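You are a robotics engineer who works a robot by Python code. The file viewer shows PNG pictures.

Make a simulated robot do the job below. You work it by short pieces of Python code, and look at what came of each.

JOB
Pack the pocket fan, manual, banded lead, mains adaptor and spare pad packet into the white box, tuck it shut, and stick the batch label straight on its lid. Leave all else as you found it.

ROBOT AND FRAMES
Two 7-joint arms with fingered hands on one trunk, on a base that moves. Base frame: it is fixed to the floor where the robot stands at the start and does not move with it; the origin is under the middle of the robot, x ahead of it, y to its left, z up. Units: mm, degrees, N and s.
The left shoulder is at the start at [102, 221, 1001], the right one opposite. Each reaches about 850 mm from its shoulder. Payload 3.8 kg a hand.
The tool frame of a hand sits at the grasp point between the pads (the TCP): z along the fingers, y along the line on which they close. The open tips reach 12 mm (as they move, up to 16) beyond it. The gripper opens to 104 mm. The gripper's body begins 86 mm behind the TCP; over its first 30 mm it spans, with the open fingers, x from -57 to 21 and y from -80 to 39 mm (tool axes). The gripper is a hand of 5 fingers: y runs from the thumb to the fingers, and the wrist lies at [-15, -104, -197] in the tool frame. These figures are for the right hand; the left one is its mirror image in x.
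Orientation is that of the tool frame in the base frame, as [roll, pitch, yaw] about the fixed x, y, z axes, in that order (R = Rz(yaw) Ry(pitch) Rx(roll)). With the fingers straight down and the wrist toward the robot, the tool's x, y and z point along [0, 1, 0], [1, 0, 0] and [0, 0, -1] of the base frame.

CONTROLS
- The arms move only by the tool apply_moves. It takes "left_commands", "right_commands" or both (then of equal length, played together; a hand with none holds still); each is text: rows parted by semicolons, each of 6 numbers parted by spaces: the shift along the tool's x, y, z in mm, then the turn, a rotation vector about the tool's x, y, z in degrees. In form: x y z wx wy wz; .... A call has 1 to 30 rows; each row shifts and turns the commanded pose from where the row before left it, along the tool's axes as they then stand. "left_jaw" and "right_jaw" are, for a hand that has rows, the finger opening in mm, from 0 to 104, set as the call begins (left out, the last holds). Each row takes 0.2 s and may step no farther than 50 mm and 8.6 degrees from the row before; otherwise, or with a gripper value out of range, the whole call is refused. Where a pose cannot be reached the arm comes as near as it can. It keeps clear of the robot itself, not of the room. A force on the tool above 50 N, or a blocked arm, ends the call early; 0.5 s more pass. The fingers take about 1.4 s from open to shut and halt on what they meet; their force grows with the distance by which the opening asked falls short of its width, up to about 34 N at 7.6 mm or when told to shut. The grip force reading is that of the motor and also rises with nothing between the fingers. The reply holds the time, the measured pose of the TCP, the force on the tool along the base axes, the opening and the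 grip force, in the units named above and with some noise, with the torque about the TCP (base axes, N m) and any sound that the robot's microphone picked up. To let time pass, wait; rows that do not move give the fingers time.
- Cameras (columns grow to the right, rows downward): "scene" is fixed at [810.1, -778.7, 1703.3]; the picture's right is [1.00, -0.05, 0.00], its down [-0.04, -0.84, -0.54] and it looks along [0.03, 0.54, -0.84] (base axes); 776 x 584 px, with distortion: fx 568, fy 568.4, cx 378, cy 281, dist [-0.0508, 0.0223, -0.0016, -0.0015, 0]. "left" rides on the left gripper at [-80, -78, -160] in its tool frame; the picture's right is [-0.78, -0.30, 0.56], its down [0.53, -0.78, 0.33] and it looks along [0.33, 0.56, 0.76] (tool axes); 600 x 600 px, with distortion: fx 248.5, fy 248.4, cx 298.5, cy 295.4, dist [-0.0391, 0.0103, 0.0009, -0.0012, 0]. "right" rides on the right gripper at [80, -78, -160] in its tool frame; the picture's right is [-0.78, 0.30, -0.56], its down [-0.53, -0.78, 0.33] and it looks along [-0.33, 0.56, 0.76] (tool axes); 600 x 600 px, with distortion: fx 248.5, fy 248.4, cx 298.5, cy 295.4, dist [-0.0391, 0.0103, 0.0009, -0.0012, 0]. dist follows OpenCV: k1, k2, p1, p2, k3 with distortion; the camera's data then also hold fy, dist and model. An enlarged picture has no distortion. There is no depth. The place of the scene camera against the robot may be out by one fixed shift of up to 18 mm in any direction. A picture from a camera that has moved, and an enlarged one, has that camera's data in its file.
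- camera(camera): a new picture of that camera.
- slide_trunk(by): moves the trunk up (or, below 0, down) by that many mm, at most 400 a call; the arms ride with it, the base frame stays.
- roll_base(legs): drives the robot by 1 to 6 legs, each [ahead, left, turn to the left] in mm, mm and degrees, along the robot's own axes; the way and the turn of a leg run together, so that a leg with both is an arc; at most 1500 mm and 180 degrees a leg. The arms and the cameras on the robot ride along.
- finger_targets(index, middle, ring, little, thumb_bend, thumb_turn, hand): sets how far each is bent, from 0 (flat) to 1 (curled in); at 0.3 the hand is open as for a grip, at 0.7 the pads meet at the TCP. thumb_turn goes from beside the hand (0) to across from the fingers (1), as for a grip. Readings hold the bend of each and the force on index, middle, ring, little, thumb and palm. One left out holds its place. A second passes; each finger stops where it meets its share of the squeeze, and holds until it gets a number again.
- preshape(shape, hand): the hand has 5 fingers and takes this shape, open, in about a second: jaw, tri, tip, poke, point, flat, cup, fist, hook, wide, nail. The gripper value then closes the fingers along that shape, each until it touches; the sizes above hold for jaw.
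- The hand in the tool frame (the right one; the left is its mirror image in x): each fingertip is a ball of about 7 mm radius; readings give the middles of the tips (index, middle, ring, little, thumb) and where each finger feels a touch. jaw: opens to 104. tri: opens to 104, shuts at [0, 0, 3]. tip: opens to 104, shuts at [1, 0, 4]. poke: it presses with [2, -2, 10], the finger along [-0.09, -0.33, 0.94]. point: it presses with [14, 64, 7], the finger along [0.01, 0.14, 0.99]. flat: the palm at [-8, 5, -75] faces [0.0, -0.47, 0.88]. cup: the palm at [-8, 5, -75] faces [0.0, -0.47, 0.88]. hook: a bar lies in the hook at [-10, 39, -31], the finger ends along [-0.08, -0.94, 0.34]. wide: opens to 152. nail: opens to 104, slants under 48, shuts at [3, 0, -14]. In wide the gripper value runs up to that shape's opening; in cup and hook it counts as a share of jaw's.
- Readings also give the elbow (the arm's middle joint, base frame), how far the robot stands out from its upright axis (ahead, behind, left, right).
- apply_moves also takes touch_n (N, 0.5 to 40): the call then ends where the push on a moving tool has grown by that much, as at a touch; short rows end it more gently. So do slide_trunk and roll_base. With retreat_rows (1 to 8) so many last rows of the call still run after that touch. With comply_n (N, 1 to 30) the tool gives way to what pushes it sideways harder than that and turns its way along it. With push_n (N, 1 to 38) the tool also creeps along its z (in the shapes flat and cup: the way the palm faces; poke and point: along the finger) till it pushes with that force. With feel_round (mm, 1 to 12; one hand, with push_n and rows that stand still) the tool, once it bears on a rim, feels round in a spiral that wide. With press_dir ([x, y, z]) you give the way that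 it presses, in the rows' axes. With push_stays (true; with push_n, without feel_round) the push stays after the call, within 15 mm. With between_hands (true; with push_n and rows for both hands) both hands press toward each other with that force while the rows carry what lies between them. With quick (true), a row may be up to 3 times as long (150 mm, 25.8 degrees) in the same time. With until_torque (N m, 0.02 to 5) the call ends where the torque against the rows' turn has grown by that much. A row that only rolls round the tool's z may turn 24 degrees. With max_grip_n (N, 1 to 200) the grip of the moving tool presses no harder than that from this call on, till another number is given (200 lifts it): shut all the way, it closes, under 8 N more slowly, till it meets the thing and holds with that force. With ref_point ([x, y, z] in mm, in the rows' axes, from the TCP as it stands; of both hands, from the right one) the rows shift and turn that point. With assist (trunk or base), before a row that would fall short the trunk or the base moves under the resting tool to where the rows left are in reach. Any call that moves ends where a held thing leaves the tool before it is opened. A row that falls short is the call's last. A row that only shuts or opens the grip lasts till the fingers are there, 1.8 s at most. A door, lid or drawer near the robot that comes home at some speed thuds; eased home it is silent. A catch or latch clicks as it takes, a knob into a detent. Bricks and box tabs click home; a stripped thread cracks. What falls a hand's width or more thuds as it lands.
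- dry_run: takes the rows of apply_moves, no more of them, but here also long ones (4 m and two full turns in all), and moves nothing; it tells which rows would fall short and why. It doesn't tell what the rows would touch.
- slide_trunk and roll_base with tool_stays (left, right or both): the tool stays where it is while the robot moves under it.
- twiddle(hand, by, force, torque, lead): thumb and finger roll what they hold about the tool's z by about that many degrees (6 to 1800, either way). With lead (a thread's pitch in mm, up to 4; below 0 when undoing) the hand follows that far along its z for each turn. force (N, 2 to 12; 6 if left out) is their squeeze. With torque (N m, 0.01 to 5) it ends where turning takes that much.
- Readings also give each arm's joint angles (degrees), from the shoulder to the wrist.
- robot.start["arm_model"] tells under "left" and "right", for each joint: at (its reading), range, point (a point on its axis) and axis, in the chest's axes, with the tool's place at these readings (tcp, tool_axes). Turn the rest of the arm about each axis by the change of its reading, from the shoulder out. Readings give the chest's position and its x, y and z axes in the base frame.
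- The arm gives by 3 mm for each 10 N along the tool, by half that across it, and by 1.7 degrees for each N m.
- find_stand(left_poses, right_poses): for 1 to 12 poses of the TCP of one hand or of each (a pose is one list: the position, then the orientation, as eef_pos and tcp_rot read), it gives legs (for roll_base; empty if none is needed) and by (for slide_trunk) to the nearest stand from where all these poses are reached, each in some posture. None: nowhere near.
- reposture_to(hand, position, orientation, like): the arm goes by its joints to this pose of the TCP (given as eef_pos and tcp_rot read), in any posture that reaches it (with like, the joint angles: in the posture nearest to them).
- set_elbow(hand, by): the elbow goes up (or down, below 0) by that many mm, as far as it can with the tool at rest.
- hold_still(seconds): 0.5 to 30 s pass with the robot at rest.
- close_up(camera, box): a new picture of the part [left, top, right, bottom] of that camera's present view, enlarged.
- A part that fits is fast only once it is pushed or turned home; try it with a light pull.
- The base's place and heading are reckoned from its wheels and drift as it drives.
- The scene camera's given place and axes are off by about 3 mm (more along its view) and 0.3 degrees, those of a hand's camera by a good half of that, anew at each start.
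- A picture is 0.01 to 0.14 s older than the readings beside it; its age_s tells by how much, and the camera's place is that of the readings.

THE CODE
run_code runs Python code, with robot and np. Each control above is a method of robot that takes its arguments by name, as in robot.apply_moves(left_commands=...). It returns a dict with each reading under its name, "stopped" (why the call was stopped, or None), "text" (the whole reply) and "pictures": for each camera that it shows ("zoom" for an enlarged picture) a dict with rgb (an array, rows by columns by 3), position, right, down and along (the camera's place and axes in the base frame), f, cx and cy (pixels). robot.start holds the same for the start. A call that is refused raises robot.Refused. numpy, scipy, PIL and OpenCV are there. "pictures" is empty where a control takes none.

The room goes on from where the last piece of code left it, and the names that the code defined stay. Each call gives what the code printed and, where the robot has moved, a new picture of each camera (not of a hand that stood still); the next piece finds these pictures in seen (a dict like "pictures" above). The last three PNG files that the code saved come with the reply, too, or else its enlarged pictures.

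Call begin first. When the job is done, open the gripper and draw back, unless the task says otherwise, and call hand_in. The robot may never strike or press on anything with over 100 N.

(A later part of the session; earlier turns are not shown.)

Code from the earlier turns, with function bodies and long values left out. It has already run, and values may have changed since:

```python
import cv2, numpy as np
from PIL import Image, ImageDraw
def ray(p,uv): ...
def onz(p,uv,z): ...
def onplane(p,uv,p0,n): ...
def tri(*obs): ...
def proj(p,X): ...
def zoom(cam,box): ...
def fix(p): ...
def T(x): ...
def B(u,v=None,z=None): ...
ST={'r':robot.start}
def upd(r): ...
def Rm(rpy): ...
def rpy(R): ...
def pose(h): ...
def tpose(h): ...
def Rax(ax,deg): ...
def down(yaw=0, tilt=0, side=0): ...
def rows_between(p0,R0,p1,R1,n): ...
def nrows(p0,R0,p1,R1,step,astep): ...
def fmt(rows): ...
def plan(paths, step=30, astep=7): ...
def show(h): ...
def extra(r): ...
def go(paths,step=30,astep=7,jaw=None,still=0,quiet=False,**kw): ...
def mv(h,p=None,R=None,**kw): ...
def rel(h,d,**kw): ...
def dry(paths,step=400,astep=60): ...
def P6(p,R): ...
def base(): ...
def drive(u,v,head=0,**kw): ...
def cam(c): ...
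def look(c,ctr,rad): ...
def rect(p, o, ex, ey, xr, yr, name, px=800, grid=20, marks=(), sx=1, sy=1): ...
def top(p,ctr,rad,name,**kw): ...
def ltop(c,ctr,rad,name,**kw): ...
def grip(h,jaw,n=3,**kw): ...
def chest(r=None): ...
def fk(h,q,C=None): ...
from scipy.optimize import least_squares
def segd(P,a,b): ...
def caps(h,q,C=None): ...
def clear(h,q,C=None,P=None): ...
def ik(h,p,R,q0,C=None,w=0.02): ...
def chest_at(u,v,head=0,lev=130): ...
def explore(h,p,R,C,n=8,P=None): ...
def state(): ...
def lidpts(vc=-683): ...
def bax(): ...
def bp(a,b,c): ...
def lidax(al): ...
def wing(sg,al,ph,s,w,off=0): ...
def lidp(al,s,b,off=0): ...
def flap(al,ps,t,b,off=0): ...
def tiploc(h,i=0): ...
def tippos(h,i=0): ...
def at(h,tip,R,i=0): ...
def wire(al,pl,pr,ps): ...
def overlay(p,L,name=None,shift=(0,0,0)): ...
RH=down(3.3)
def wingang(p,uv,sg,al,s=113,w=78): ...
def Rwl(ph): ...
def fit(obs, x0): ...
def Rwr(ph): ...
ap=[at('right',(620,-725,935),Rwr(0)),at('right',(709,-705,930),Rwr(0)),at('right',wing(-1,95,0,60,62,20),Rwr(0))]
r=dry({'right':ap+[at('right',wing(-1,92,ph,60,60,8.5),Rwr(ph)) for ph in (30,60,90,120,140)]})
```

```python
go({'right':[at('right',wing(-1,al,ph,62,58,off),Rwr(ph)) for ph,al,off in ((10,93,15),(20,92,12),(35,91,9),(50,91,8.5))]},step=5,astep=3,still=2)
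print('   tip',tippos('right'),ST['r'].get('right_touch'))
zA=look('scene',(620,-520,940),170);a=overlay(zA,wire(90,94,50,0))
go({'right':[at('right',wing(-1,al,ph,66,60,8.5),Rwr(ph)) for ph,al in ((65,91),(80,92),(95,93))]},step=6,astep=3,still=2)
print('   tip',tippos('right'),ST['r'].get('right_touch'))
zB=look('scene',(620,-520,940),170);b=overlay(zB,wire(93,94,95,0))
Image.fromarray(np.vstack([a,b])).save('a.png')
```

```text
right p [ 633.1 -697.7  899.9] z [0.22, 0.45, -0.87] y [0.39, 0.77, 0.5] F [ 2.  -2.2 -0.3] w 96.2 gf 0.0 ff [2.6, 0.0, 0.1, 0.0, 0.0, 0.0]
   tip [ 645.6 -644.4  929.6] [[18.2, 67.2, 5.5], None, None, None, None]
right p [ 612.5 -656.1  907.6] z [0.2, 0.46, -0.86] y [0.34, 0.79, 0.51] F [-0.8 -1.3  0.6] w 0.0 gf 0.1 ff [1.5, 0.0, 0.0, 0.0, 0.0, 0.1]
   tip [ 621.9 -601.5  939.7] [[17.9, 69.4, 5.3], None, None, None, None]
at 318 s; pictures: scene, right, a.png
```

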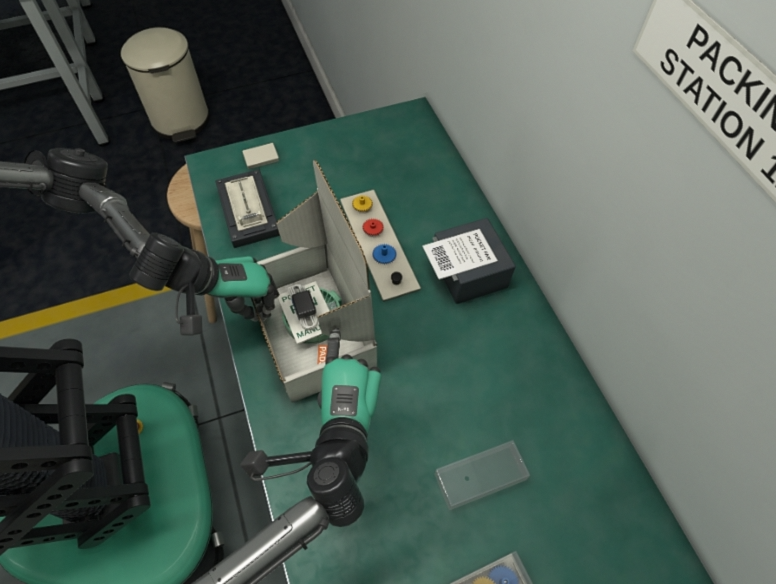

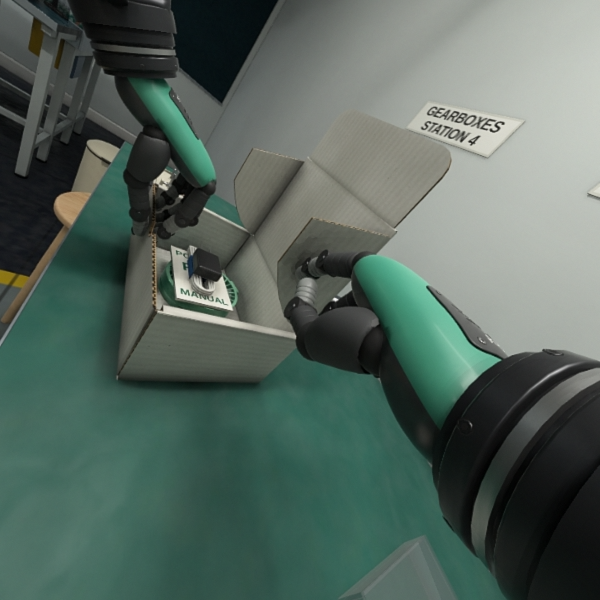

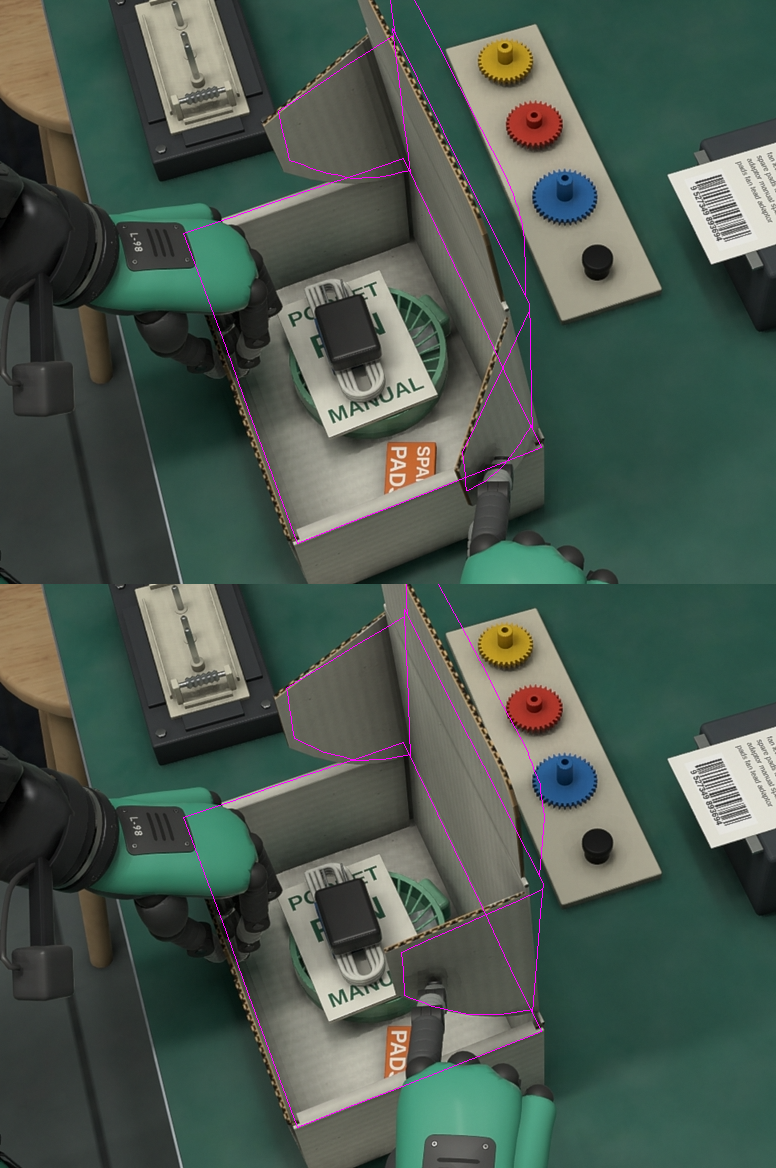

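```python
go({'right':[at('right',wing(-1,al,ph,68,60,8.5),Rwr(ph)) for ph,al in ((110,91),(120,91),(130,91),(140,91))]},step=6,astep=3,still=2)
print('   tip',tippos('right'),ST['r'].get('right_touch'))
zA=look('scene',(620,-520,940),170);a=overlay(zA,wire(93,94,136,0))
go({'right':[at('right',wing(-1,91,ph,68,60,10),Rwr(ph)) for ph in (120,100,80,62)]},step=7,astep=4,still=3)
zB=look('scene',(620,-520,940),170);b=overlay(zB,wire(93,94,94,0))
Image.fromarray(np.vstack([a,b])).save('a.png')
zC=look('left',(640,-540,940),150);overlay(zC,wire(93,94,94,0),'b')
```

```text
right p [ 608.4 -607.9  903.3] z [0.33, 0.38, -0.86] y [0.57, 0.65, 0.5] F [-1.1 -1.3  0.4] w 0.0 gf 0.1 ff [1.8, 0.0, 0.0, 0.0, 0.0, 0.0]
   tip [ 632.8 -558.1  934.4] [[10.7, 69.2, 6.4], None, None, None, None]
right p [ 627.  -689.7  905.9] z [0.2, 0.45, -0.87] y [0.36, 0.79, 0.5] F [-0.3  0.5  0.6] w 0.0 gf 0.1 ff [0.0, 0.0, 0.0, 0.0, 0.0, 0.0]
at 325 s; pictures: scene, right, a.png, b.png
```

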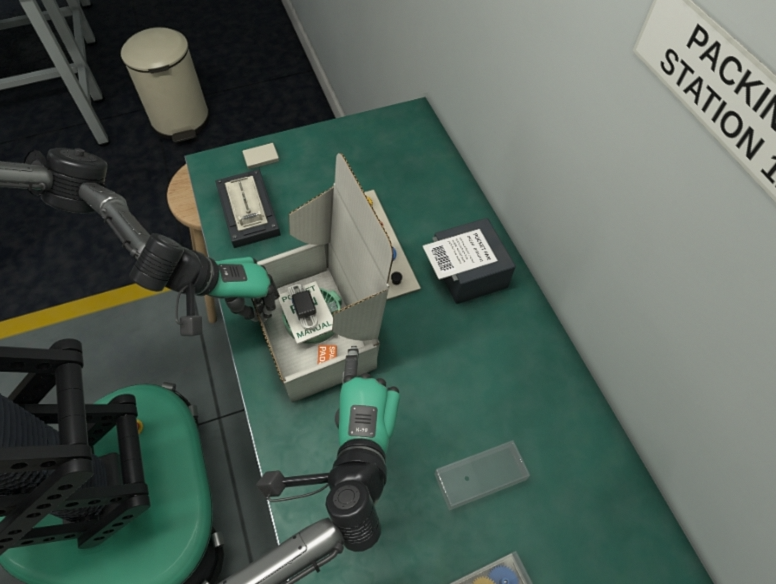

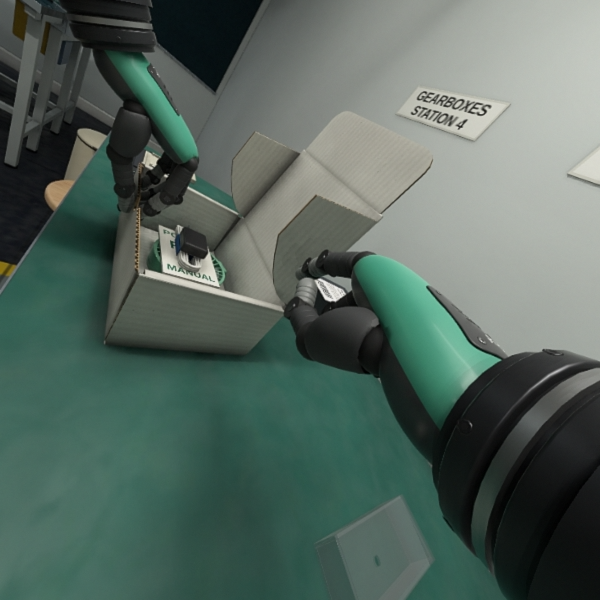

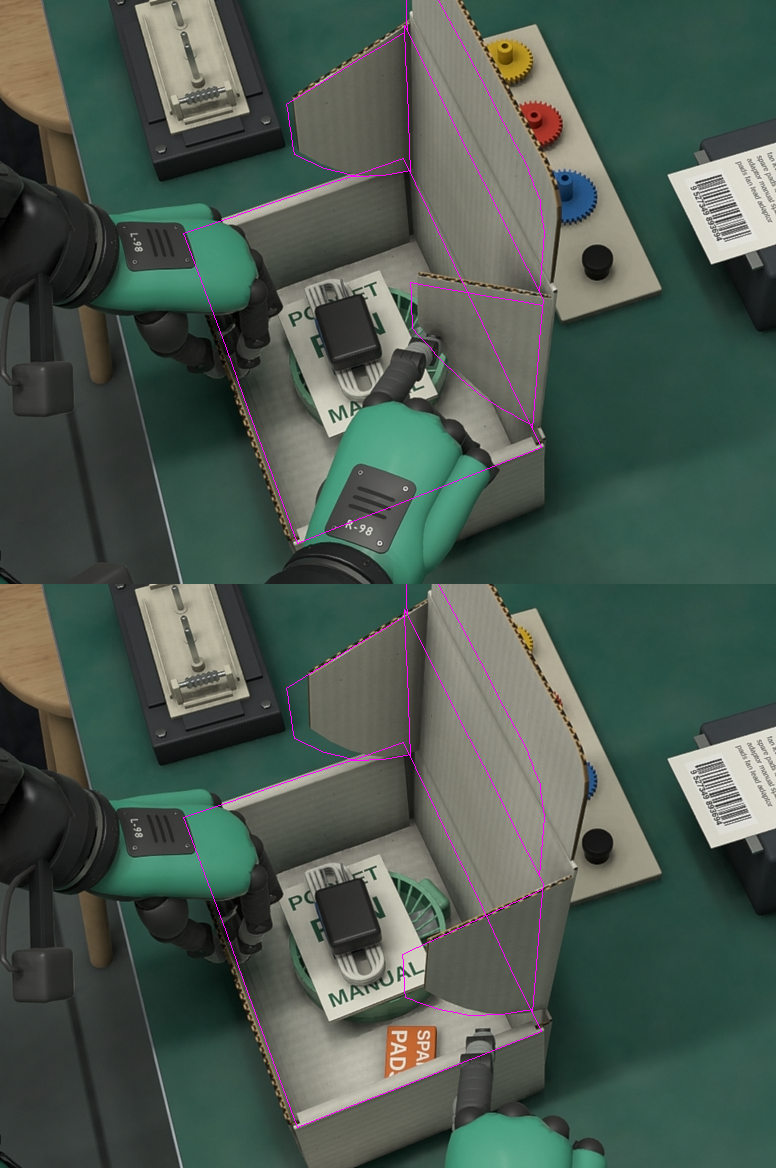

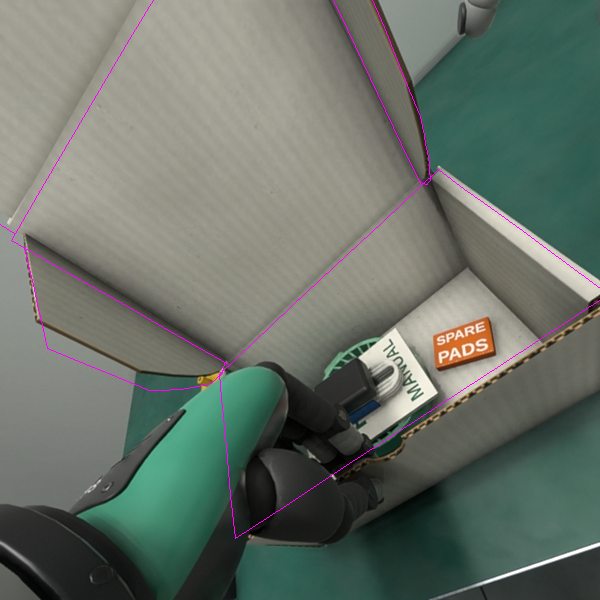

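```python
def sh(x): return bax()[0]*x
fit([(zB,(309,90),lambda x:wing(1,x[0],x[1],115,78)+sh(x[3])),(zB,(310,144),lambda x:wing(1,x[0],x[1],66,78)+sh(x[3])),
     (zB,(574,281),lambda x:lidp(x[0],151,-104)+sh(x[3])),(zB,(427,357),lambda x:wing(-1,x[0],x[2],115,78)+sh(x[3])),(zB,(425,406),lambda x:wing(-1,x[0],x[2],66,78)+sh(x[3])),
     (zC,(37,320),lambda x:wing(1,x[0],x[1],115,78)+sh(x[3])),(zC,(8,222),lambda x:lidp(x[0],151,104)+sh(x[3])),(zC,(131,372),lambda x:wing(1,x[0],x[1],66,78)+sh(x[3]))],[98,95,95,5])
a=look('right',bp(0,-112,-10),70);b=look('right',bp(-20,0,110),190)
Image.fromarray(np.hstack([a['rgb'],b['rgb']])).save('a.png')
```

```text
fit [98.1 94.7 91.8  3.9] res [ 0.3 -0.9 -1.  -1.8 -0.6  3.6  2.4  0.9 -1.5 -1.3 -1.7  0.3  3.5  0.1
  6.1  0.1]
at 325 s; pictures: a.png
```

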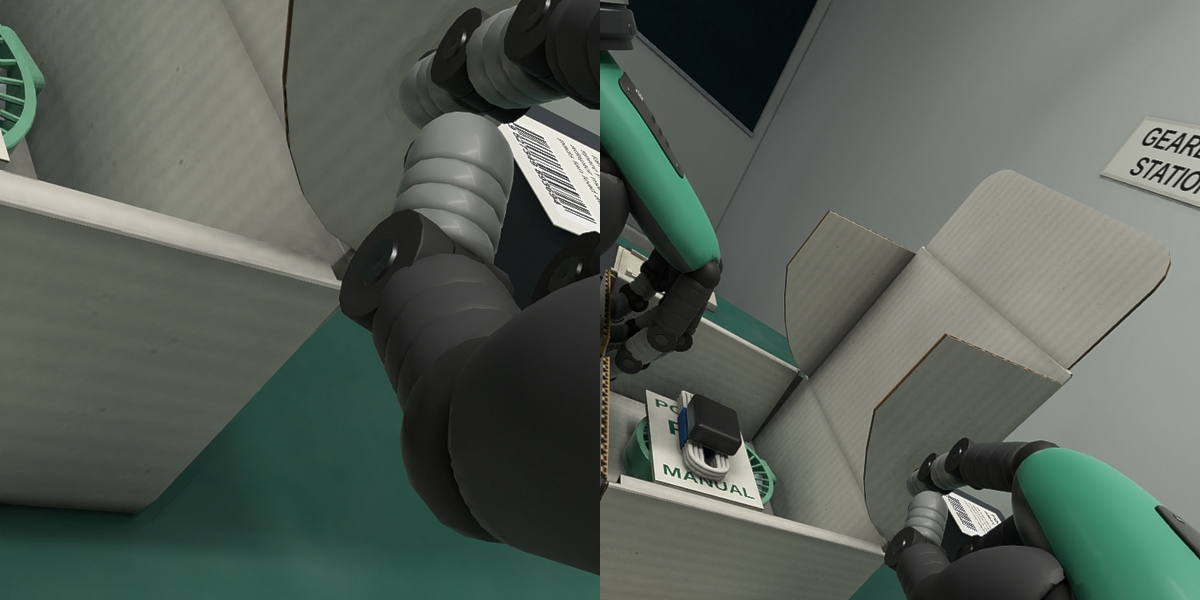

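```python
r=upd(robot.apply_moves(left_commands=fmt([np.array([0,-1.2,-1.5,0,0,0])]*3+[np.zeros(6)]*2)));extra(r);show('left')
grip('left',44,n=3)
mv('left',bp(-160,28,70),RH,step=15)
mv('left',(480,-440,960),down(-20,30),step=25)
r=upd(robot.preshape(shape='point',hand='left'));print(r['left_fingertips'])
go({'right':[at('right',(600,-680,1000),down(55,20)),at('right',(620,-640,1130),down(40,5))]},step=25);state()
S11=ltop('scene',(590,-500,867),150,'b',grid=10,px=1000)
```

```text
left p [ 514.7 -476.4  848.4] z [0.01, -0.0, -1.0] y [1.0, 0.05, 0.01] F [ 1.  -3.9  6.2] w 0.2 gf 30.7 ff [11.7, 9.4, 3.4, 4.8, 27.8, 0.0]
left p [ 515.2 -476.   848.5] z [0.01, -0.0, -1.0] y [1.0, 0.04, 0.01] F [0.9 0.  1.2] w 43.6 gf 0.0 ff [0.0, 0.1, 0.1, 0.0, 0.0, 0.0]
  tips [[-7.1, 29.1, 3.9], [10.6, 29.4, 3.5], [28.2, 28.4, 0.3], [43.1, 31.7, -11.9], [0.2, -30.2, 2.9]] touch None None
left p [ 510.9 -472.7  934.7] z [-0.0, 0.0, -1.0] y [1.0, 0.06, -0.0] F [-0.3 -0.7  0.4] w 43.6 gf 0.1 ff [0.1, 0.0, 0.1, 0.0, 0.0, 0.0]
left p [ 479.3 -439.3  959.5] z [0.47, -0.17, -0.87] y [0.82, -0.29, 0.5] F [0.  0.8 0.6] w 43.6 gf 0.1 ff [0.0, 0.0, 0.0, 0.0, 0.0, 0.0]
[[-13.9, 65.0, -1.0], [9.7, -7.6, -51.7], [24.9, -9.7, -59.4], [38.2, -9.5, -60.9], [-18.7, 31.5, -25.7]]
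right p [ 580.7 -691.  1124. ] z [0.07, 0.06, -1.0] y [0.76, 0.64, 0.09] F [-1.   0.1  0.8] w 0.0 gf 0.1 ff [0.0, 0.0, 0.0, 0.0, 0.0, 0.0]
base (array([  26.1, -477.4]), -0.3000000000000007) trunk [-234.0, 223.0] out [607.0, 375.0, 481.0, 531.0]
  left [44.4, 47.6, -58.0, 140.7, 2.7, -70.6, 60.1] elbow [216.7 -58.4 993.9] {'upper': 564, 'fore': 348, 'wrist': 207, 'cam': 327, 'stalk': 325, 'wallR': 621, 'table': 159}
  right [93.2, 58.1, -58.7, 96.2, 92.5, -75.5, -2.5] elbow [ 247.4 -932.9 1159.4] {'upper': 385, 'fore': 228, 'wrist': 102, 'cam': 243, 'stalk': 217, 'wallR': 127, 'table': 322}
at 337 s; pictures: scene, right, left, b.png
```

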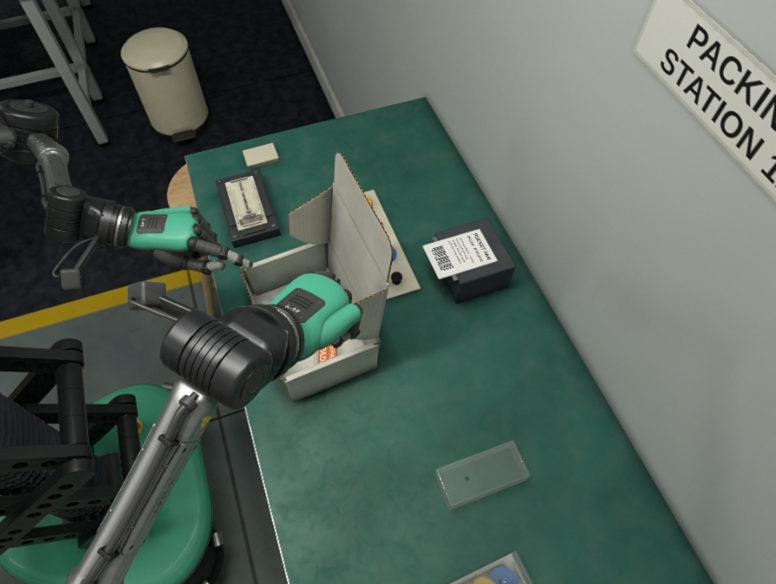

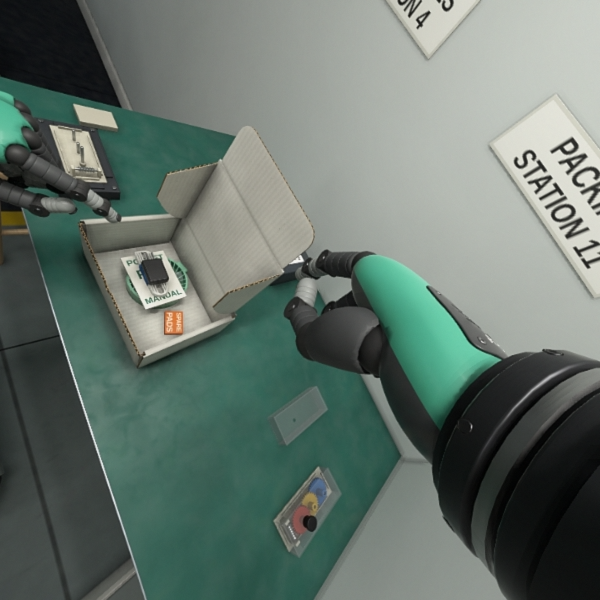

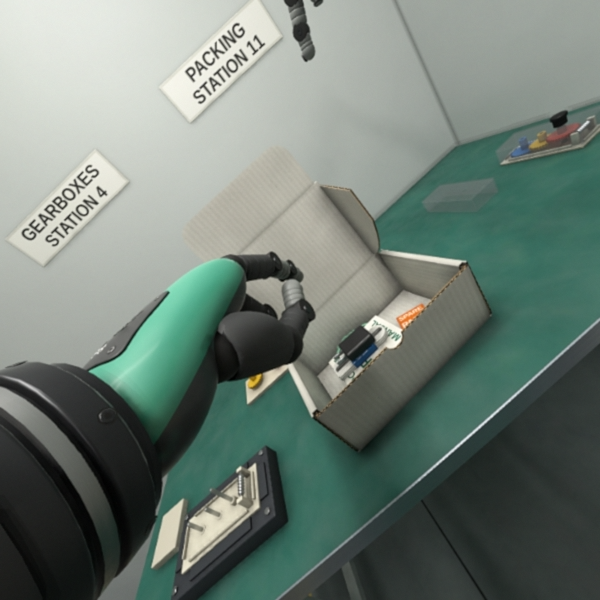

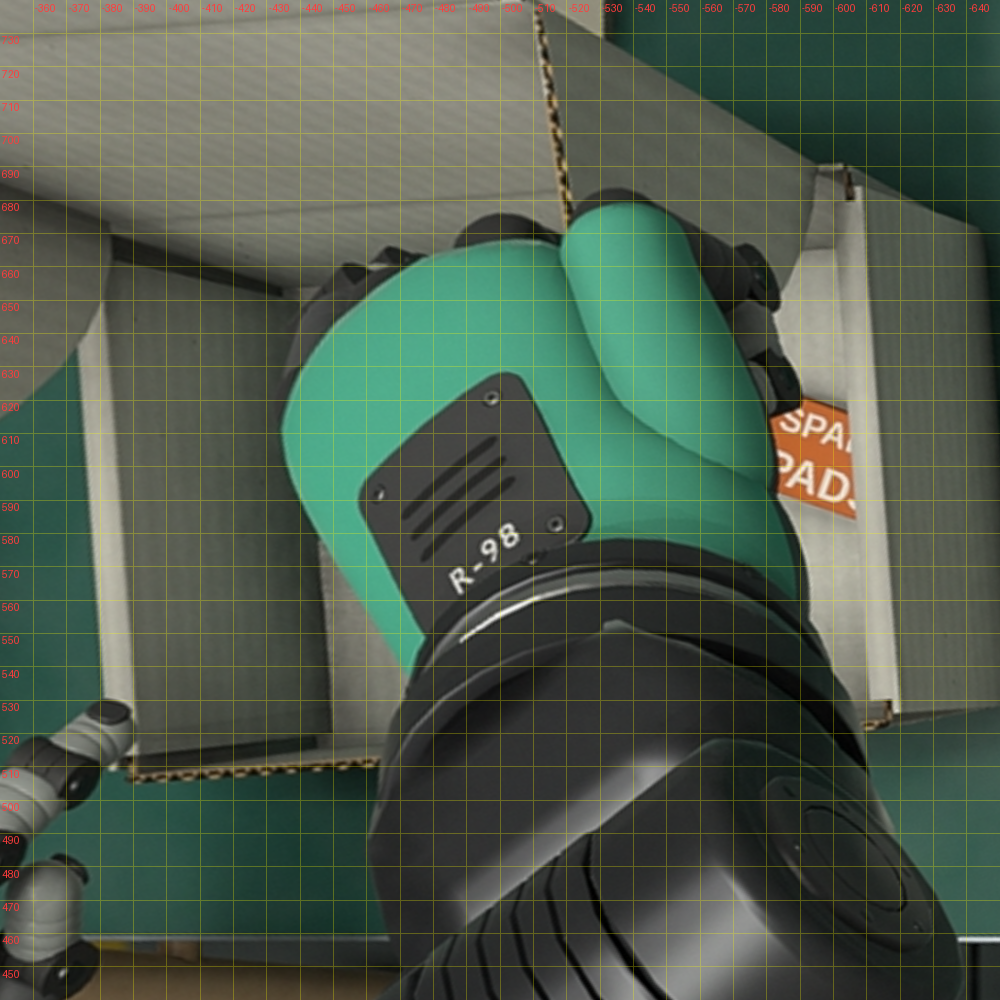

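```python
BX={'O':np.array([673.5+5,-491.,868.]),'ang':4.2,'d':5}
def wire(al,pl,pr,ps):
    L=[];d=BX.get('d',0)
    L.append([bp(-d,118,-1),bp(-156-d,118,-1),bp(-156-d,-118,-1),bp(-d,-118,-1),bp(-d,118,-1)])
    L.append([lidp(al,0,104),lidp(al,148,104),lidp(al,148,-104),lidp(al,0,-104),lidp(al,0,104)])
    for sg,ph in((1,pl),(-1,pr)):
        L.append([wing(sg,al,ph,s+3,w) for w,s in[(0,2),(20,7),(40,18),(60,38),(78,62),(78,111),(0,138)]])
    L.append([flap(al,ps,t,b) for t,b in[(0,99),(55,99),(73,92),(80,75),(80,-75),(73,-92),(55,-99),(0,-99)]])
    return L
def flap(al,ps,t,b,off=0):
    ea,eb,ez=bax();es,en=lidax(al);ps=np.radians(ps)
    return BX['O']+148*es+b*eb+t*(np.cos(ps)*es+np.sin(ps)*en)+off*(np.sin(ps)*es-np.cos(ps)*en)
def views(st,name='a',cams=('right','left'),ctr=None,rad=200):
    ctr=bp(-50,0,70) if ctr is None else ctr
    ps=[look(c,ctr,rad) for c in cams]
    ims=[np.array(overlay(p,wire(*st) if st else [])) for p in ps]
    h=max(i.shape[0] for i in ims);ims=[np.pad(i,((0,h-i.shape[0]),(0,0),(0,0))) for i in ims]
    Image.fromarray(np.hstack(ims)).save(name+'.png');return ps
ps=views((98,94.5,92,0))
```

```text
at 337 s; pictures: a.png
```

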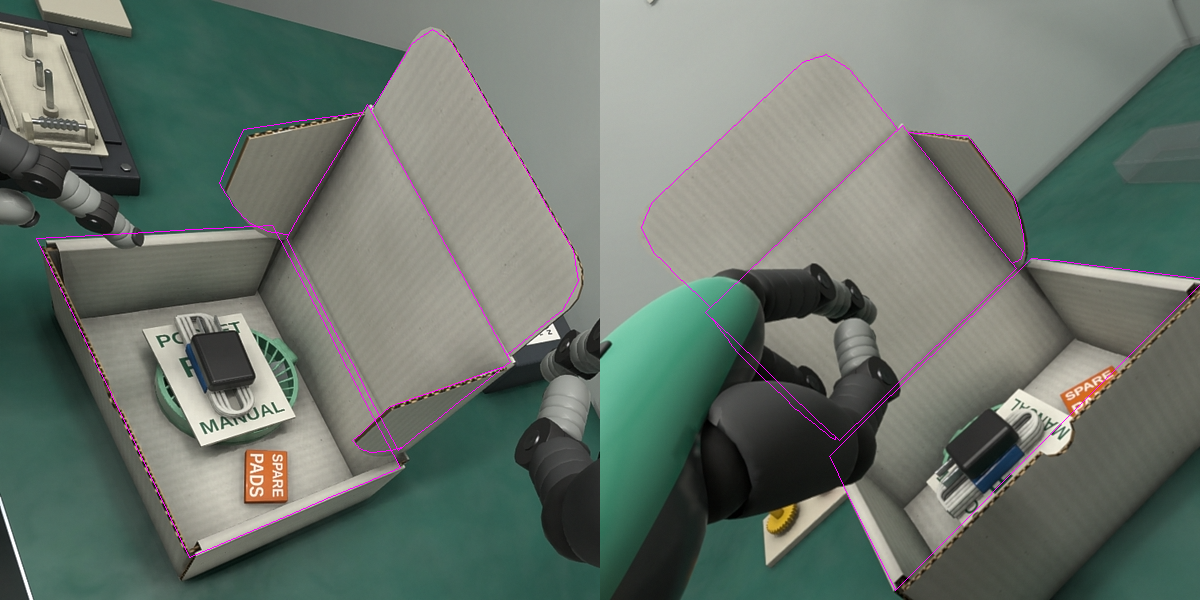

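```python
RPl=down(-22,60);RPr=down(38,0)
prop=lidp(86,130,-20,-8.5)
t0=flap(98,0,62,-20,17)
pl=[at('left',prop+(-70,25,0),RPl),at('left',prop,RPl)]
pr=[at('right',t0+(-20,-30,55),RPr),at('right',t0+(0,0,50),RPr),at('right',t0,RPr)]
print(prop,t0)
dry({'left':pl});dry({'right':pr+[at('right',flap(86,ps_,58,-20,8.5),RPr) for ps_ in (0,30,60,100)]})
```

```text
[ 662.5 -512.2  997.1] [ 725.9 -507.6 1073.6]
every row is in reach
left fingertips at the last pose, as now bent (base frame): [[784.0, -300.0, 998.0], [702.0, -268.0, 966.0], [698.0, -253.0, 966.0], [695.0, -241.0, 969.0], [746.0, -300.0, 984.0]]
every row is in reach
right fingertips at the last pose, as now bent (base frame): [[733.0, -319.0, 1009.0], [712.0, -389.0, 1067.0], [723.0, -401.0, 1071.0], [733.0, -408.0, 1076.0], [712.0, -343.0, 1036.0]]
at 337 s; pictures: scene
```

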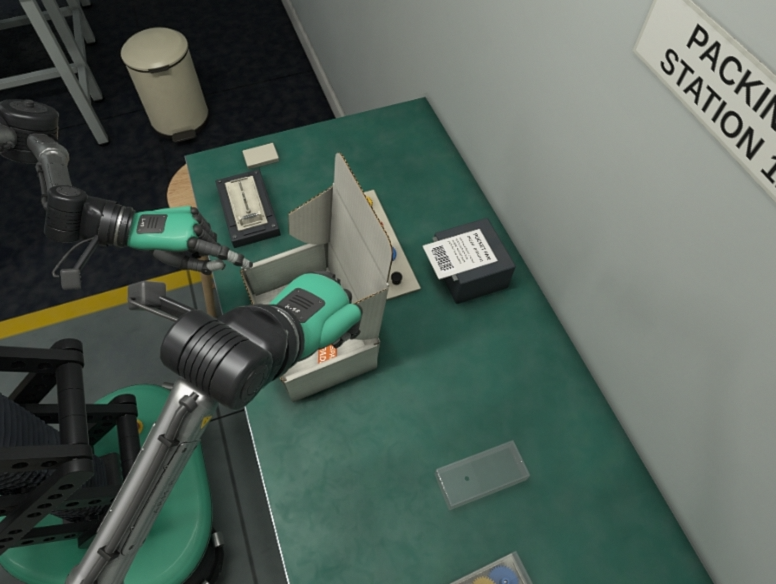

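```python
t0=flap(98,0,65,-20,15)
go({'left':pl},step=20)
go({'right':[at('right',t0+(-20,-30,55),RPr),at('right',t0+(0,0,50),RPr)]},step=20)
go({'right':[at('right',t0,RPr)]},step=8)
print(ST['r'].get('right_touch'))
go({'right':[at('right',flap(al,ps_,64,-20,8.5),RPr) for al,ps_ in ((96,0),(90,2),(86,4),(86,15))]},step=5,still=2)
print(ST['r'].get('right_touch'),ST['r'].get('left_touch'));show('left')
ps=views((86,94.5,92,15),cams=('scene','left'))
```

```text
left p [ 639.8 -488.5  943.7] z [0.8, -0.32, -0.5] y [0.47, -0.19, 0.86] F [0.3 0.  0.3] w 95.8 gf 0.0 ff [0.1, 0.0, 0.0, 0.0, 0.0, 0.0]
right p [ 682.7 -557.6 1125.7] z [-0.01, -0.0, -1.0] y [0.79, 0.62, -0.01] F [-0.4 -0.4 -0.5] w 0.0 gf 0.1 ff [0.0, 0.1, 0.1, 0.1, 0.0, 0.0]
right p [ 681.4 -558.  1076.2] z [0.0, -0.0, -1.0] y [0.79, 0.62, -0.0] F [-1.1  0.5  0.6] w 0.0 gf 0.1 ff [0.1, 0.0, 0.1, 0.0, 0.0, 0.0]
None
right p [ 617.6 -562.2 1077.4] z [-0.01, -0.0, -1.0] y [0.79, 0.61, -0.01] F [ 3.7 -0.4  0.8] w 0.0 gf 0.0 ff [3.1, 0.0, 0.0, 0.0, 0.0, 0.0]
[[15.2, 60.0, 0.9], None, None, None, None] [[-11.1, 68.1, 5.3], None, None, None, None]
left p [ 639.9 -488.7  944.6] z [0.8, -0.33, -0.49] y [0.46, -0.19, 0.87] F [-3.5  0.5 -0.9] w 95.8 gf 0.1 ff [3.8, 0.1, 0.1, 0.0, 0.1, 0.0]
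at 348 s; pictures: scene, right, left, a.png
```

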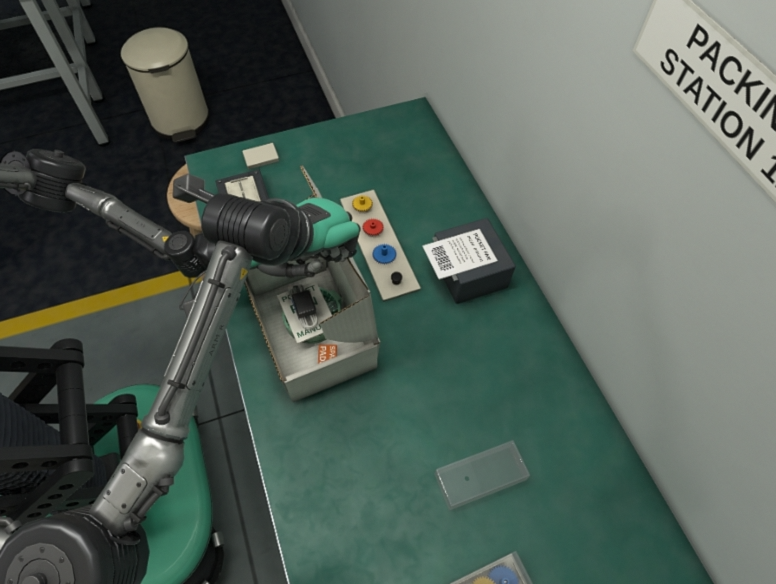

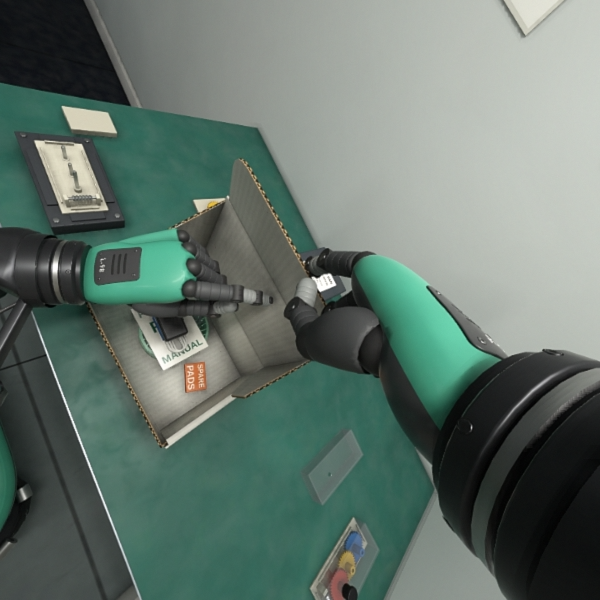

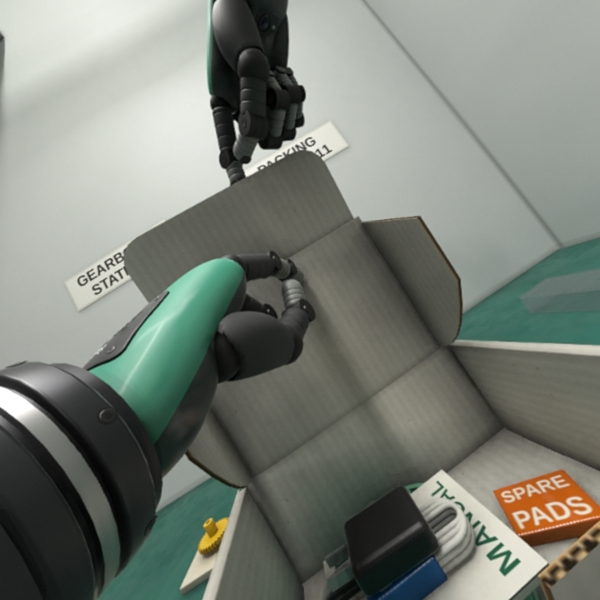

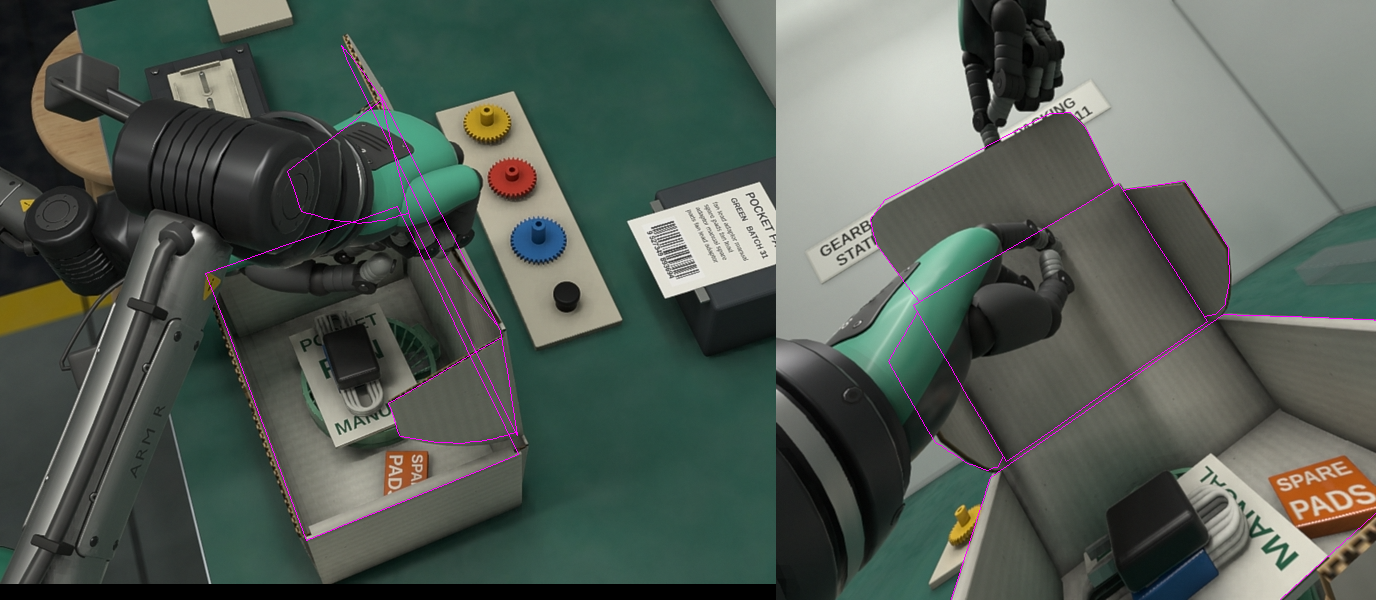

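```python
go({'right':[at('right',flap(86,ps_,t_,-20,8.5),RPr) for ps_,t_ in ((28,63),(40,61.5),(50,60),(58,59))]},step=5,still=2)
print(ST['r'].get('right_touch'),ST['r'].get('left_touch'));show('left')
ps=views((86,94.5,92,58),cams=('right','left'))
```

```text
right p [ 581.5 -566.  1051.9] z [0.01, 0.01, -1.0] y [0.79, 0.62, 0.01] F [3.3 0.8 2.4] w 96.0 gf 0.0 ff [3.4, 0.1, 0.1, 0.1, 0.1, 0.0]
[[14.6, 59.8, 5.5], None, None, None, None] [[-10.3, 68.5, 4.5], None, None, None, None]
left p [ 637.8 -489.   943.1] z [0.8, -0.33, -0.5] y [0.46, -0.19, 0.87] F [-4.3 -0.8 -2.6] w 0.1 gf 0.0 ff [4.5, 0.0, 0.1, 0.0, 0.0, 0.0]
at 352 s; pictures: scene, right, left, a.png
```

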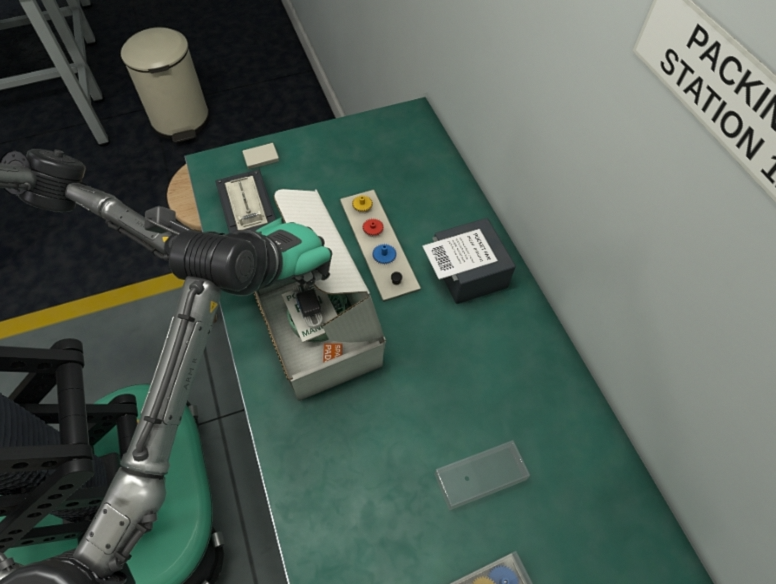

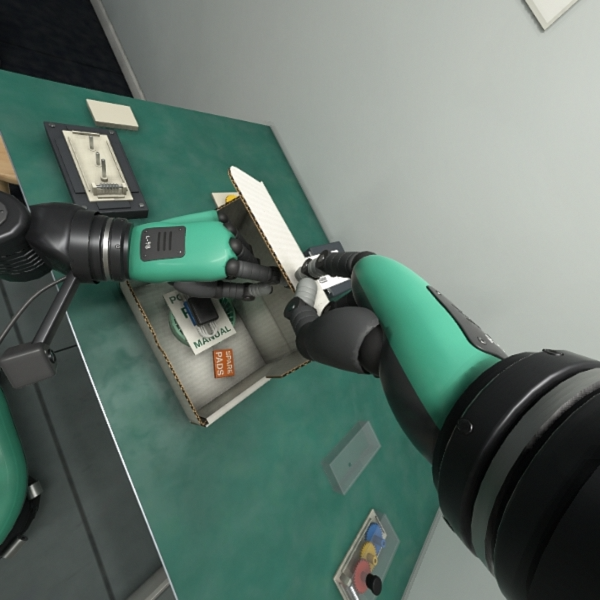

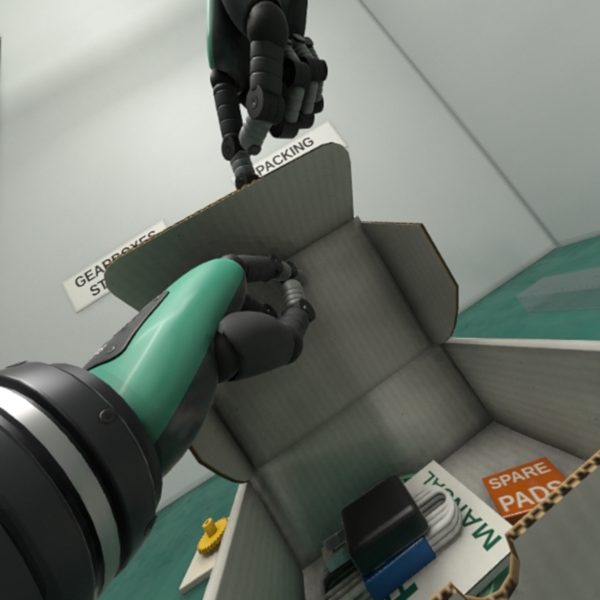

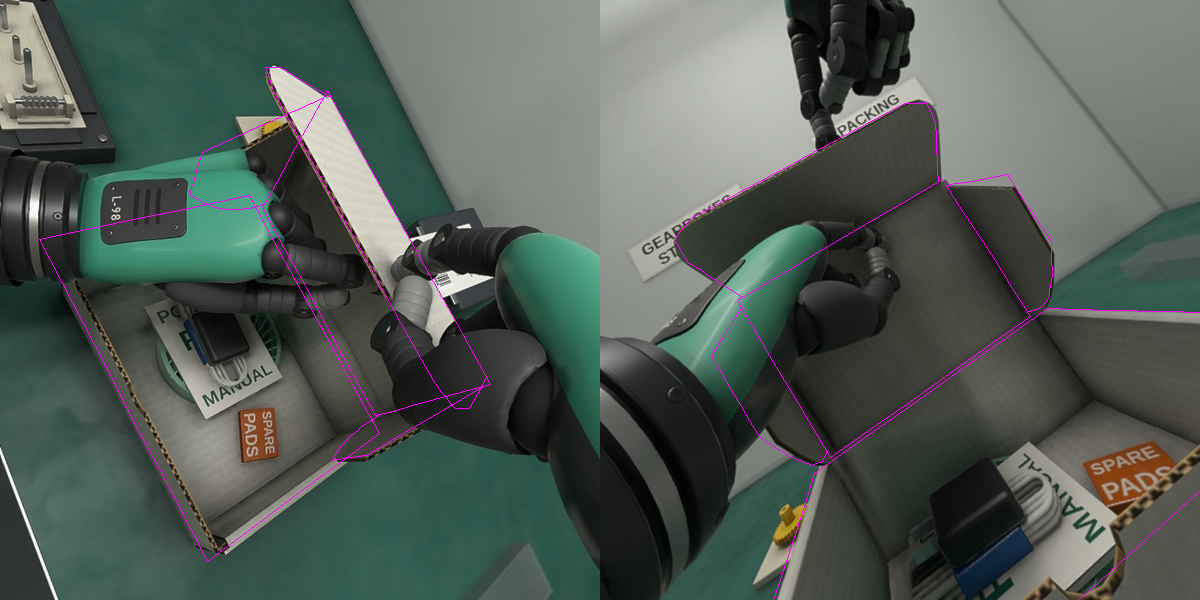

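```python
BX['O']=BX['O']+bax()[0]*8
def ikflap(tip,t,off=8.5,x0=(80,60)):
    ea,eb,ez=bax()
    f=lambda x:[(flap(x[0],x[1],t,0,off)-tip)@ea,(flap(x[0],x[1],t,0,off)-tip)@ez]
    return least_squares(f,x0).x
tl=tippos('left');tr=tippos('right');print(tl,tr,[ikflap(tr,t) for t in (55,58,61)])
RPl=down(-22,72)
go({'left':[at('left',tl+(0,0,-2),RPl)]},step=5,astep=2,still=1)
go({'right':[at('right',flap(82.5,ps_,t_,-20,8.5),RPr) for ps_,t_ in ((62,56),(68,55),(75,54))]},step=4,still=2)
print(ST['r'].get('right_touch'),ST['r'].get('left_touch'));show('left')
ps=views((82.5,94.5,92,75),cams=('right','left'))
```

```text
[ 660.8 -514.6  997.5] [ 620.4 -517.9 1052.6] [array([78.8, 42.5]), array([80.8, 48. ]), array([82.5, 52.4])]
left p [ 649.  -494.1  936.2] z [0.88, -0.35, -0.31] y [0.29, -0.11, 0.95] F [-2.6 -0.8  0.2] w 0.1 gf 0.0 ff [2.8, 0.1, 0.0, 0.1, 0.0, 0.0]
right p [ 574.6 -565.2 1031. ] z [-0.01, -0.0, -1.0] y [0.79, 0.62, -0.01] F [-1.5 -2.3  2. ] w 0.0 gf 0.0 ff [3.6, 0.0, 0.1, 0.0, 0.0, 0.0]
[[14.7, 62.3, 4.8], None, None, None, None] None
left p [ 651.  -492.7  936.1] z [0.89, -0.35, -0.31] y [0.29, -0.11, 0.95] F [-0.8  0.1  0.6] w 96.1 gf 0.0 ff [0.0, 0.0, 0.1, 0.1, 0.0, 0.0]
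at 355 s; pictures: scene, right, left, a.png
```

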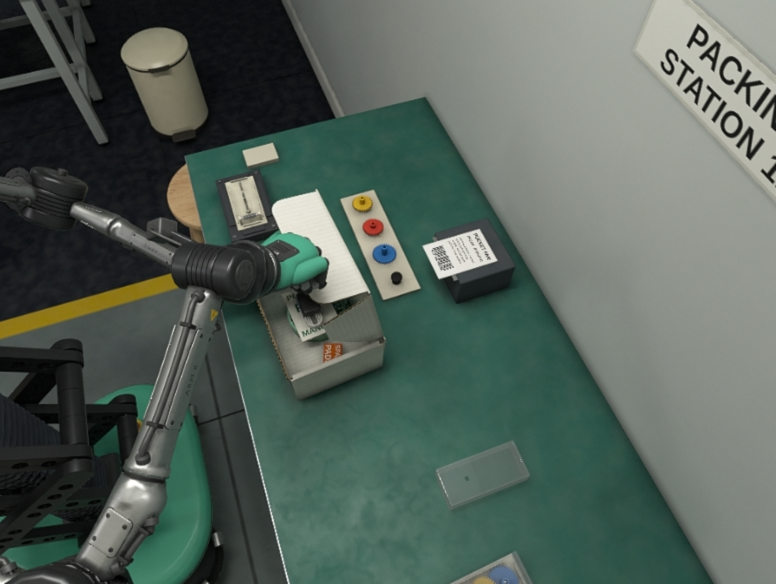

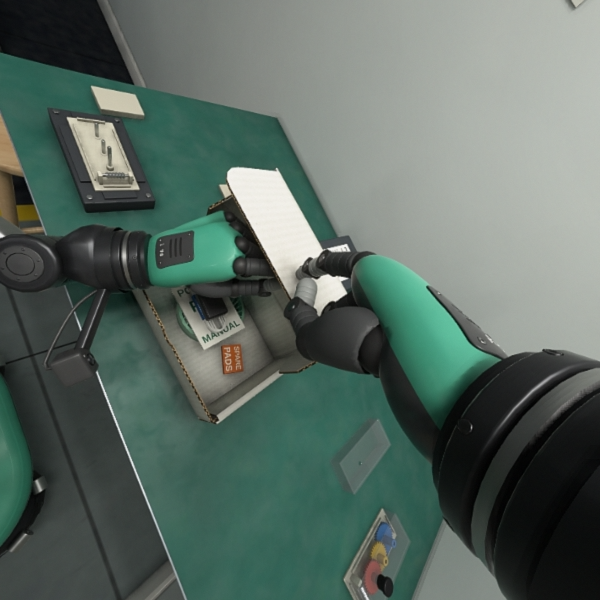

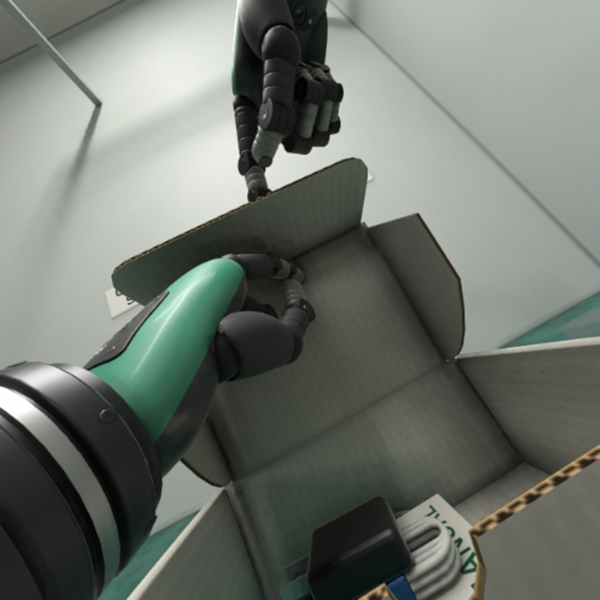

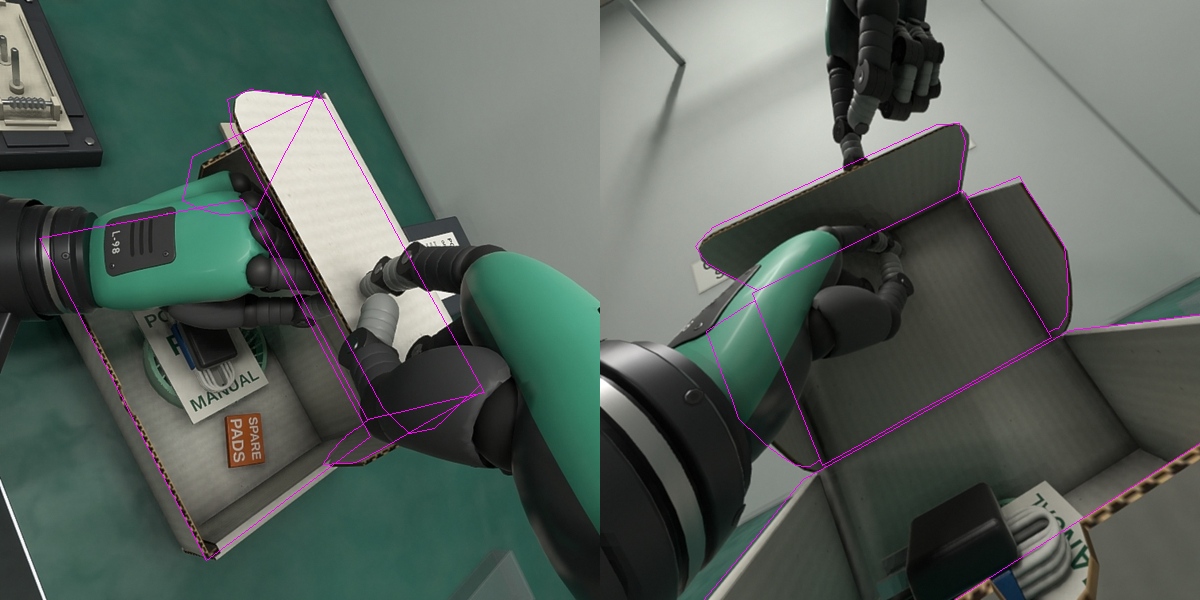

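```python
tl=tippos('left')
go({'left':[at('left',tl+(-50,15,-6),RPl),at('left',(555,-440,985),down(-30,60)),at('left',(560,-340,940),down(-55,35))]},step=15,astep=5);state()
show('right')
L12=ltop('left',(600,-450,867),120,'b',grid=10,px=1000)
ps=views((82.5,94.5,92,75),cams=('right','left'))
```

```text
left p [ 543.7 -290.2  905.4] z [0.33, -0.47, -0.82] y [0.46, -0.67, 0.58] F [-0.4  0.5 -0.5] w 96.1 gf 0.1 ff [0.1, 0.0, 0.0, 0.0, 0.0, 0.0]
base (array([  26.2, -477.3]), -0.3000000000000007) trunk [-234.0, 223.0] out [606.0, 375.0, 548.0, 480.0]
  left [18.1, 60.6, -19.4, 106.7, -63.8, 36.2, 119.6] elbow [ 134.7   -7.4 1009.7] {'upper': 602, 'fore': 399, 'wrist': 261, 'cam': 372, 'stalk': 375, 'wallR': 806, 'table': 147}
  right [90.5, 44.4, -69.7, 101.4, 77.2, -71.0, 17.7] elbow [ 300.8 -883.  1140.3] {'upper': 320, 'fore': 166, 'wrist': 46, 'cam': 195, 'stalk': 156, 'wallR': 177, 'table': 296}
right p [ 574.6 -564.9 1029.7] z [-0.01, -0.0, -1.0] y [0.79, 0.62, -0.01] F [ 1.  -1.   1.7] w 96.0 gf 0.1 ff [2.2, 0.0, 0.0, 0.0, 0.0, 0.1]
at 360 s; pictures: scene, right, left, b.png, a.png
```

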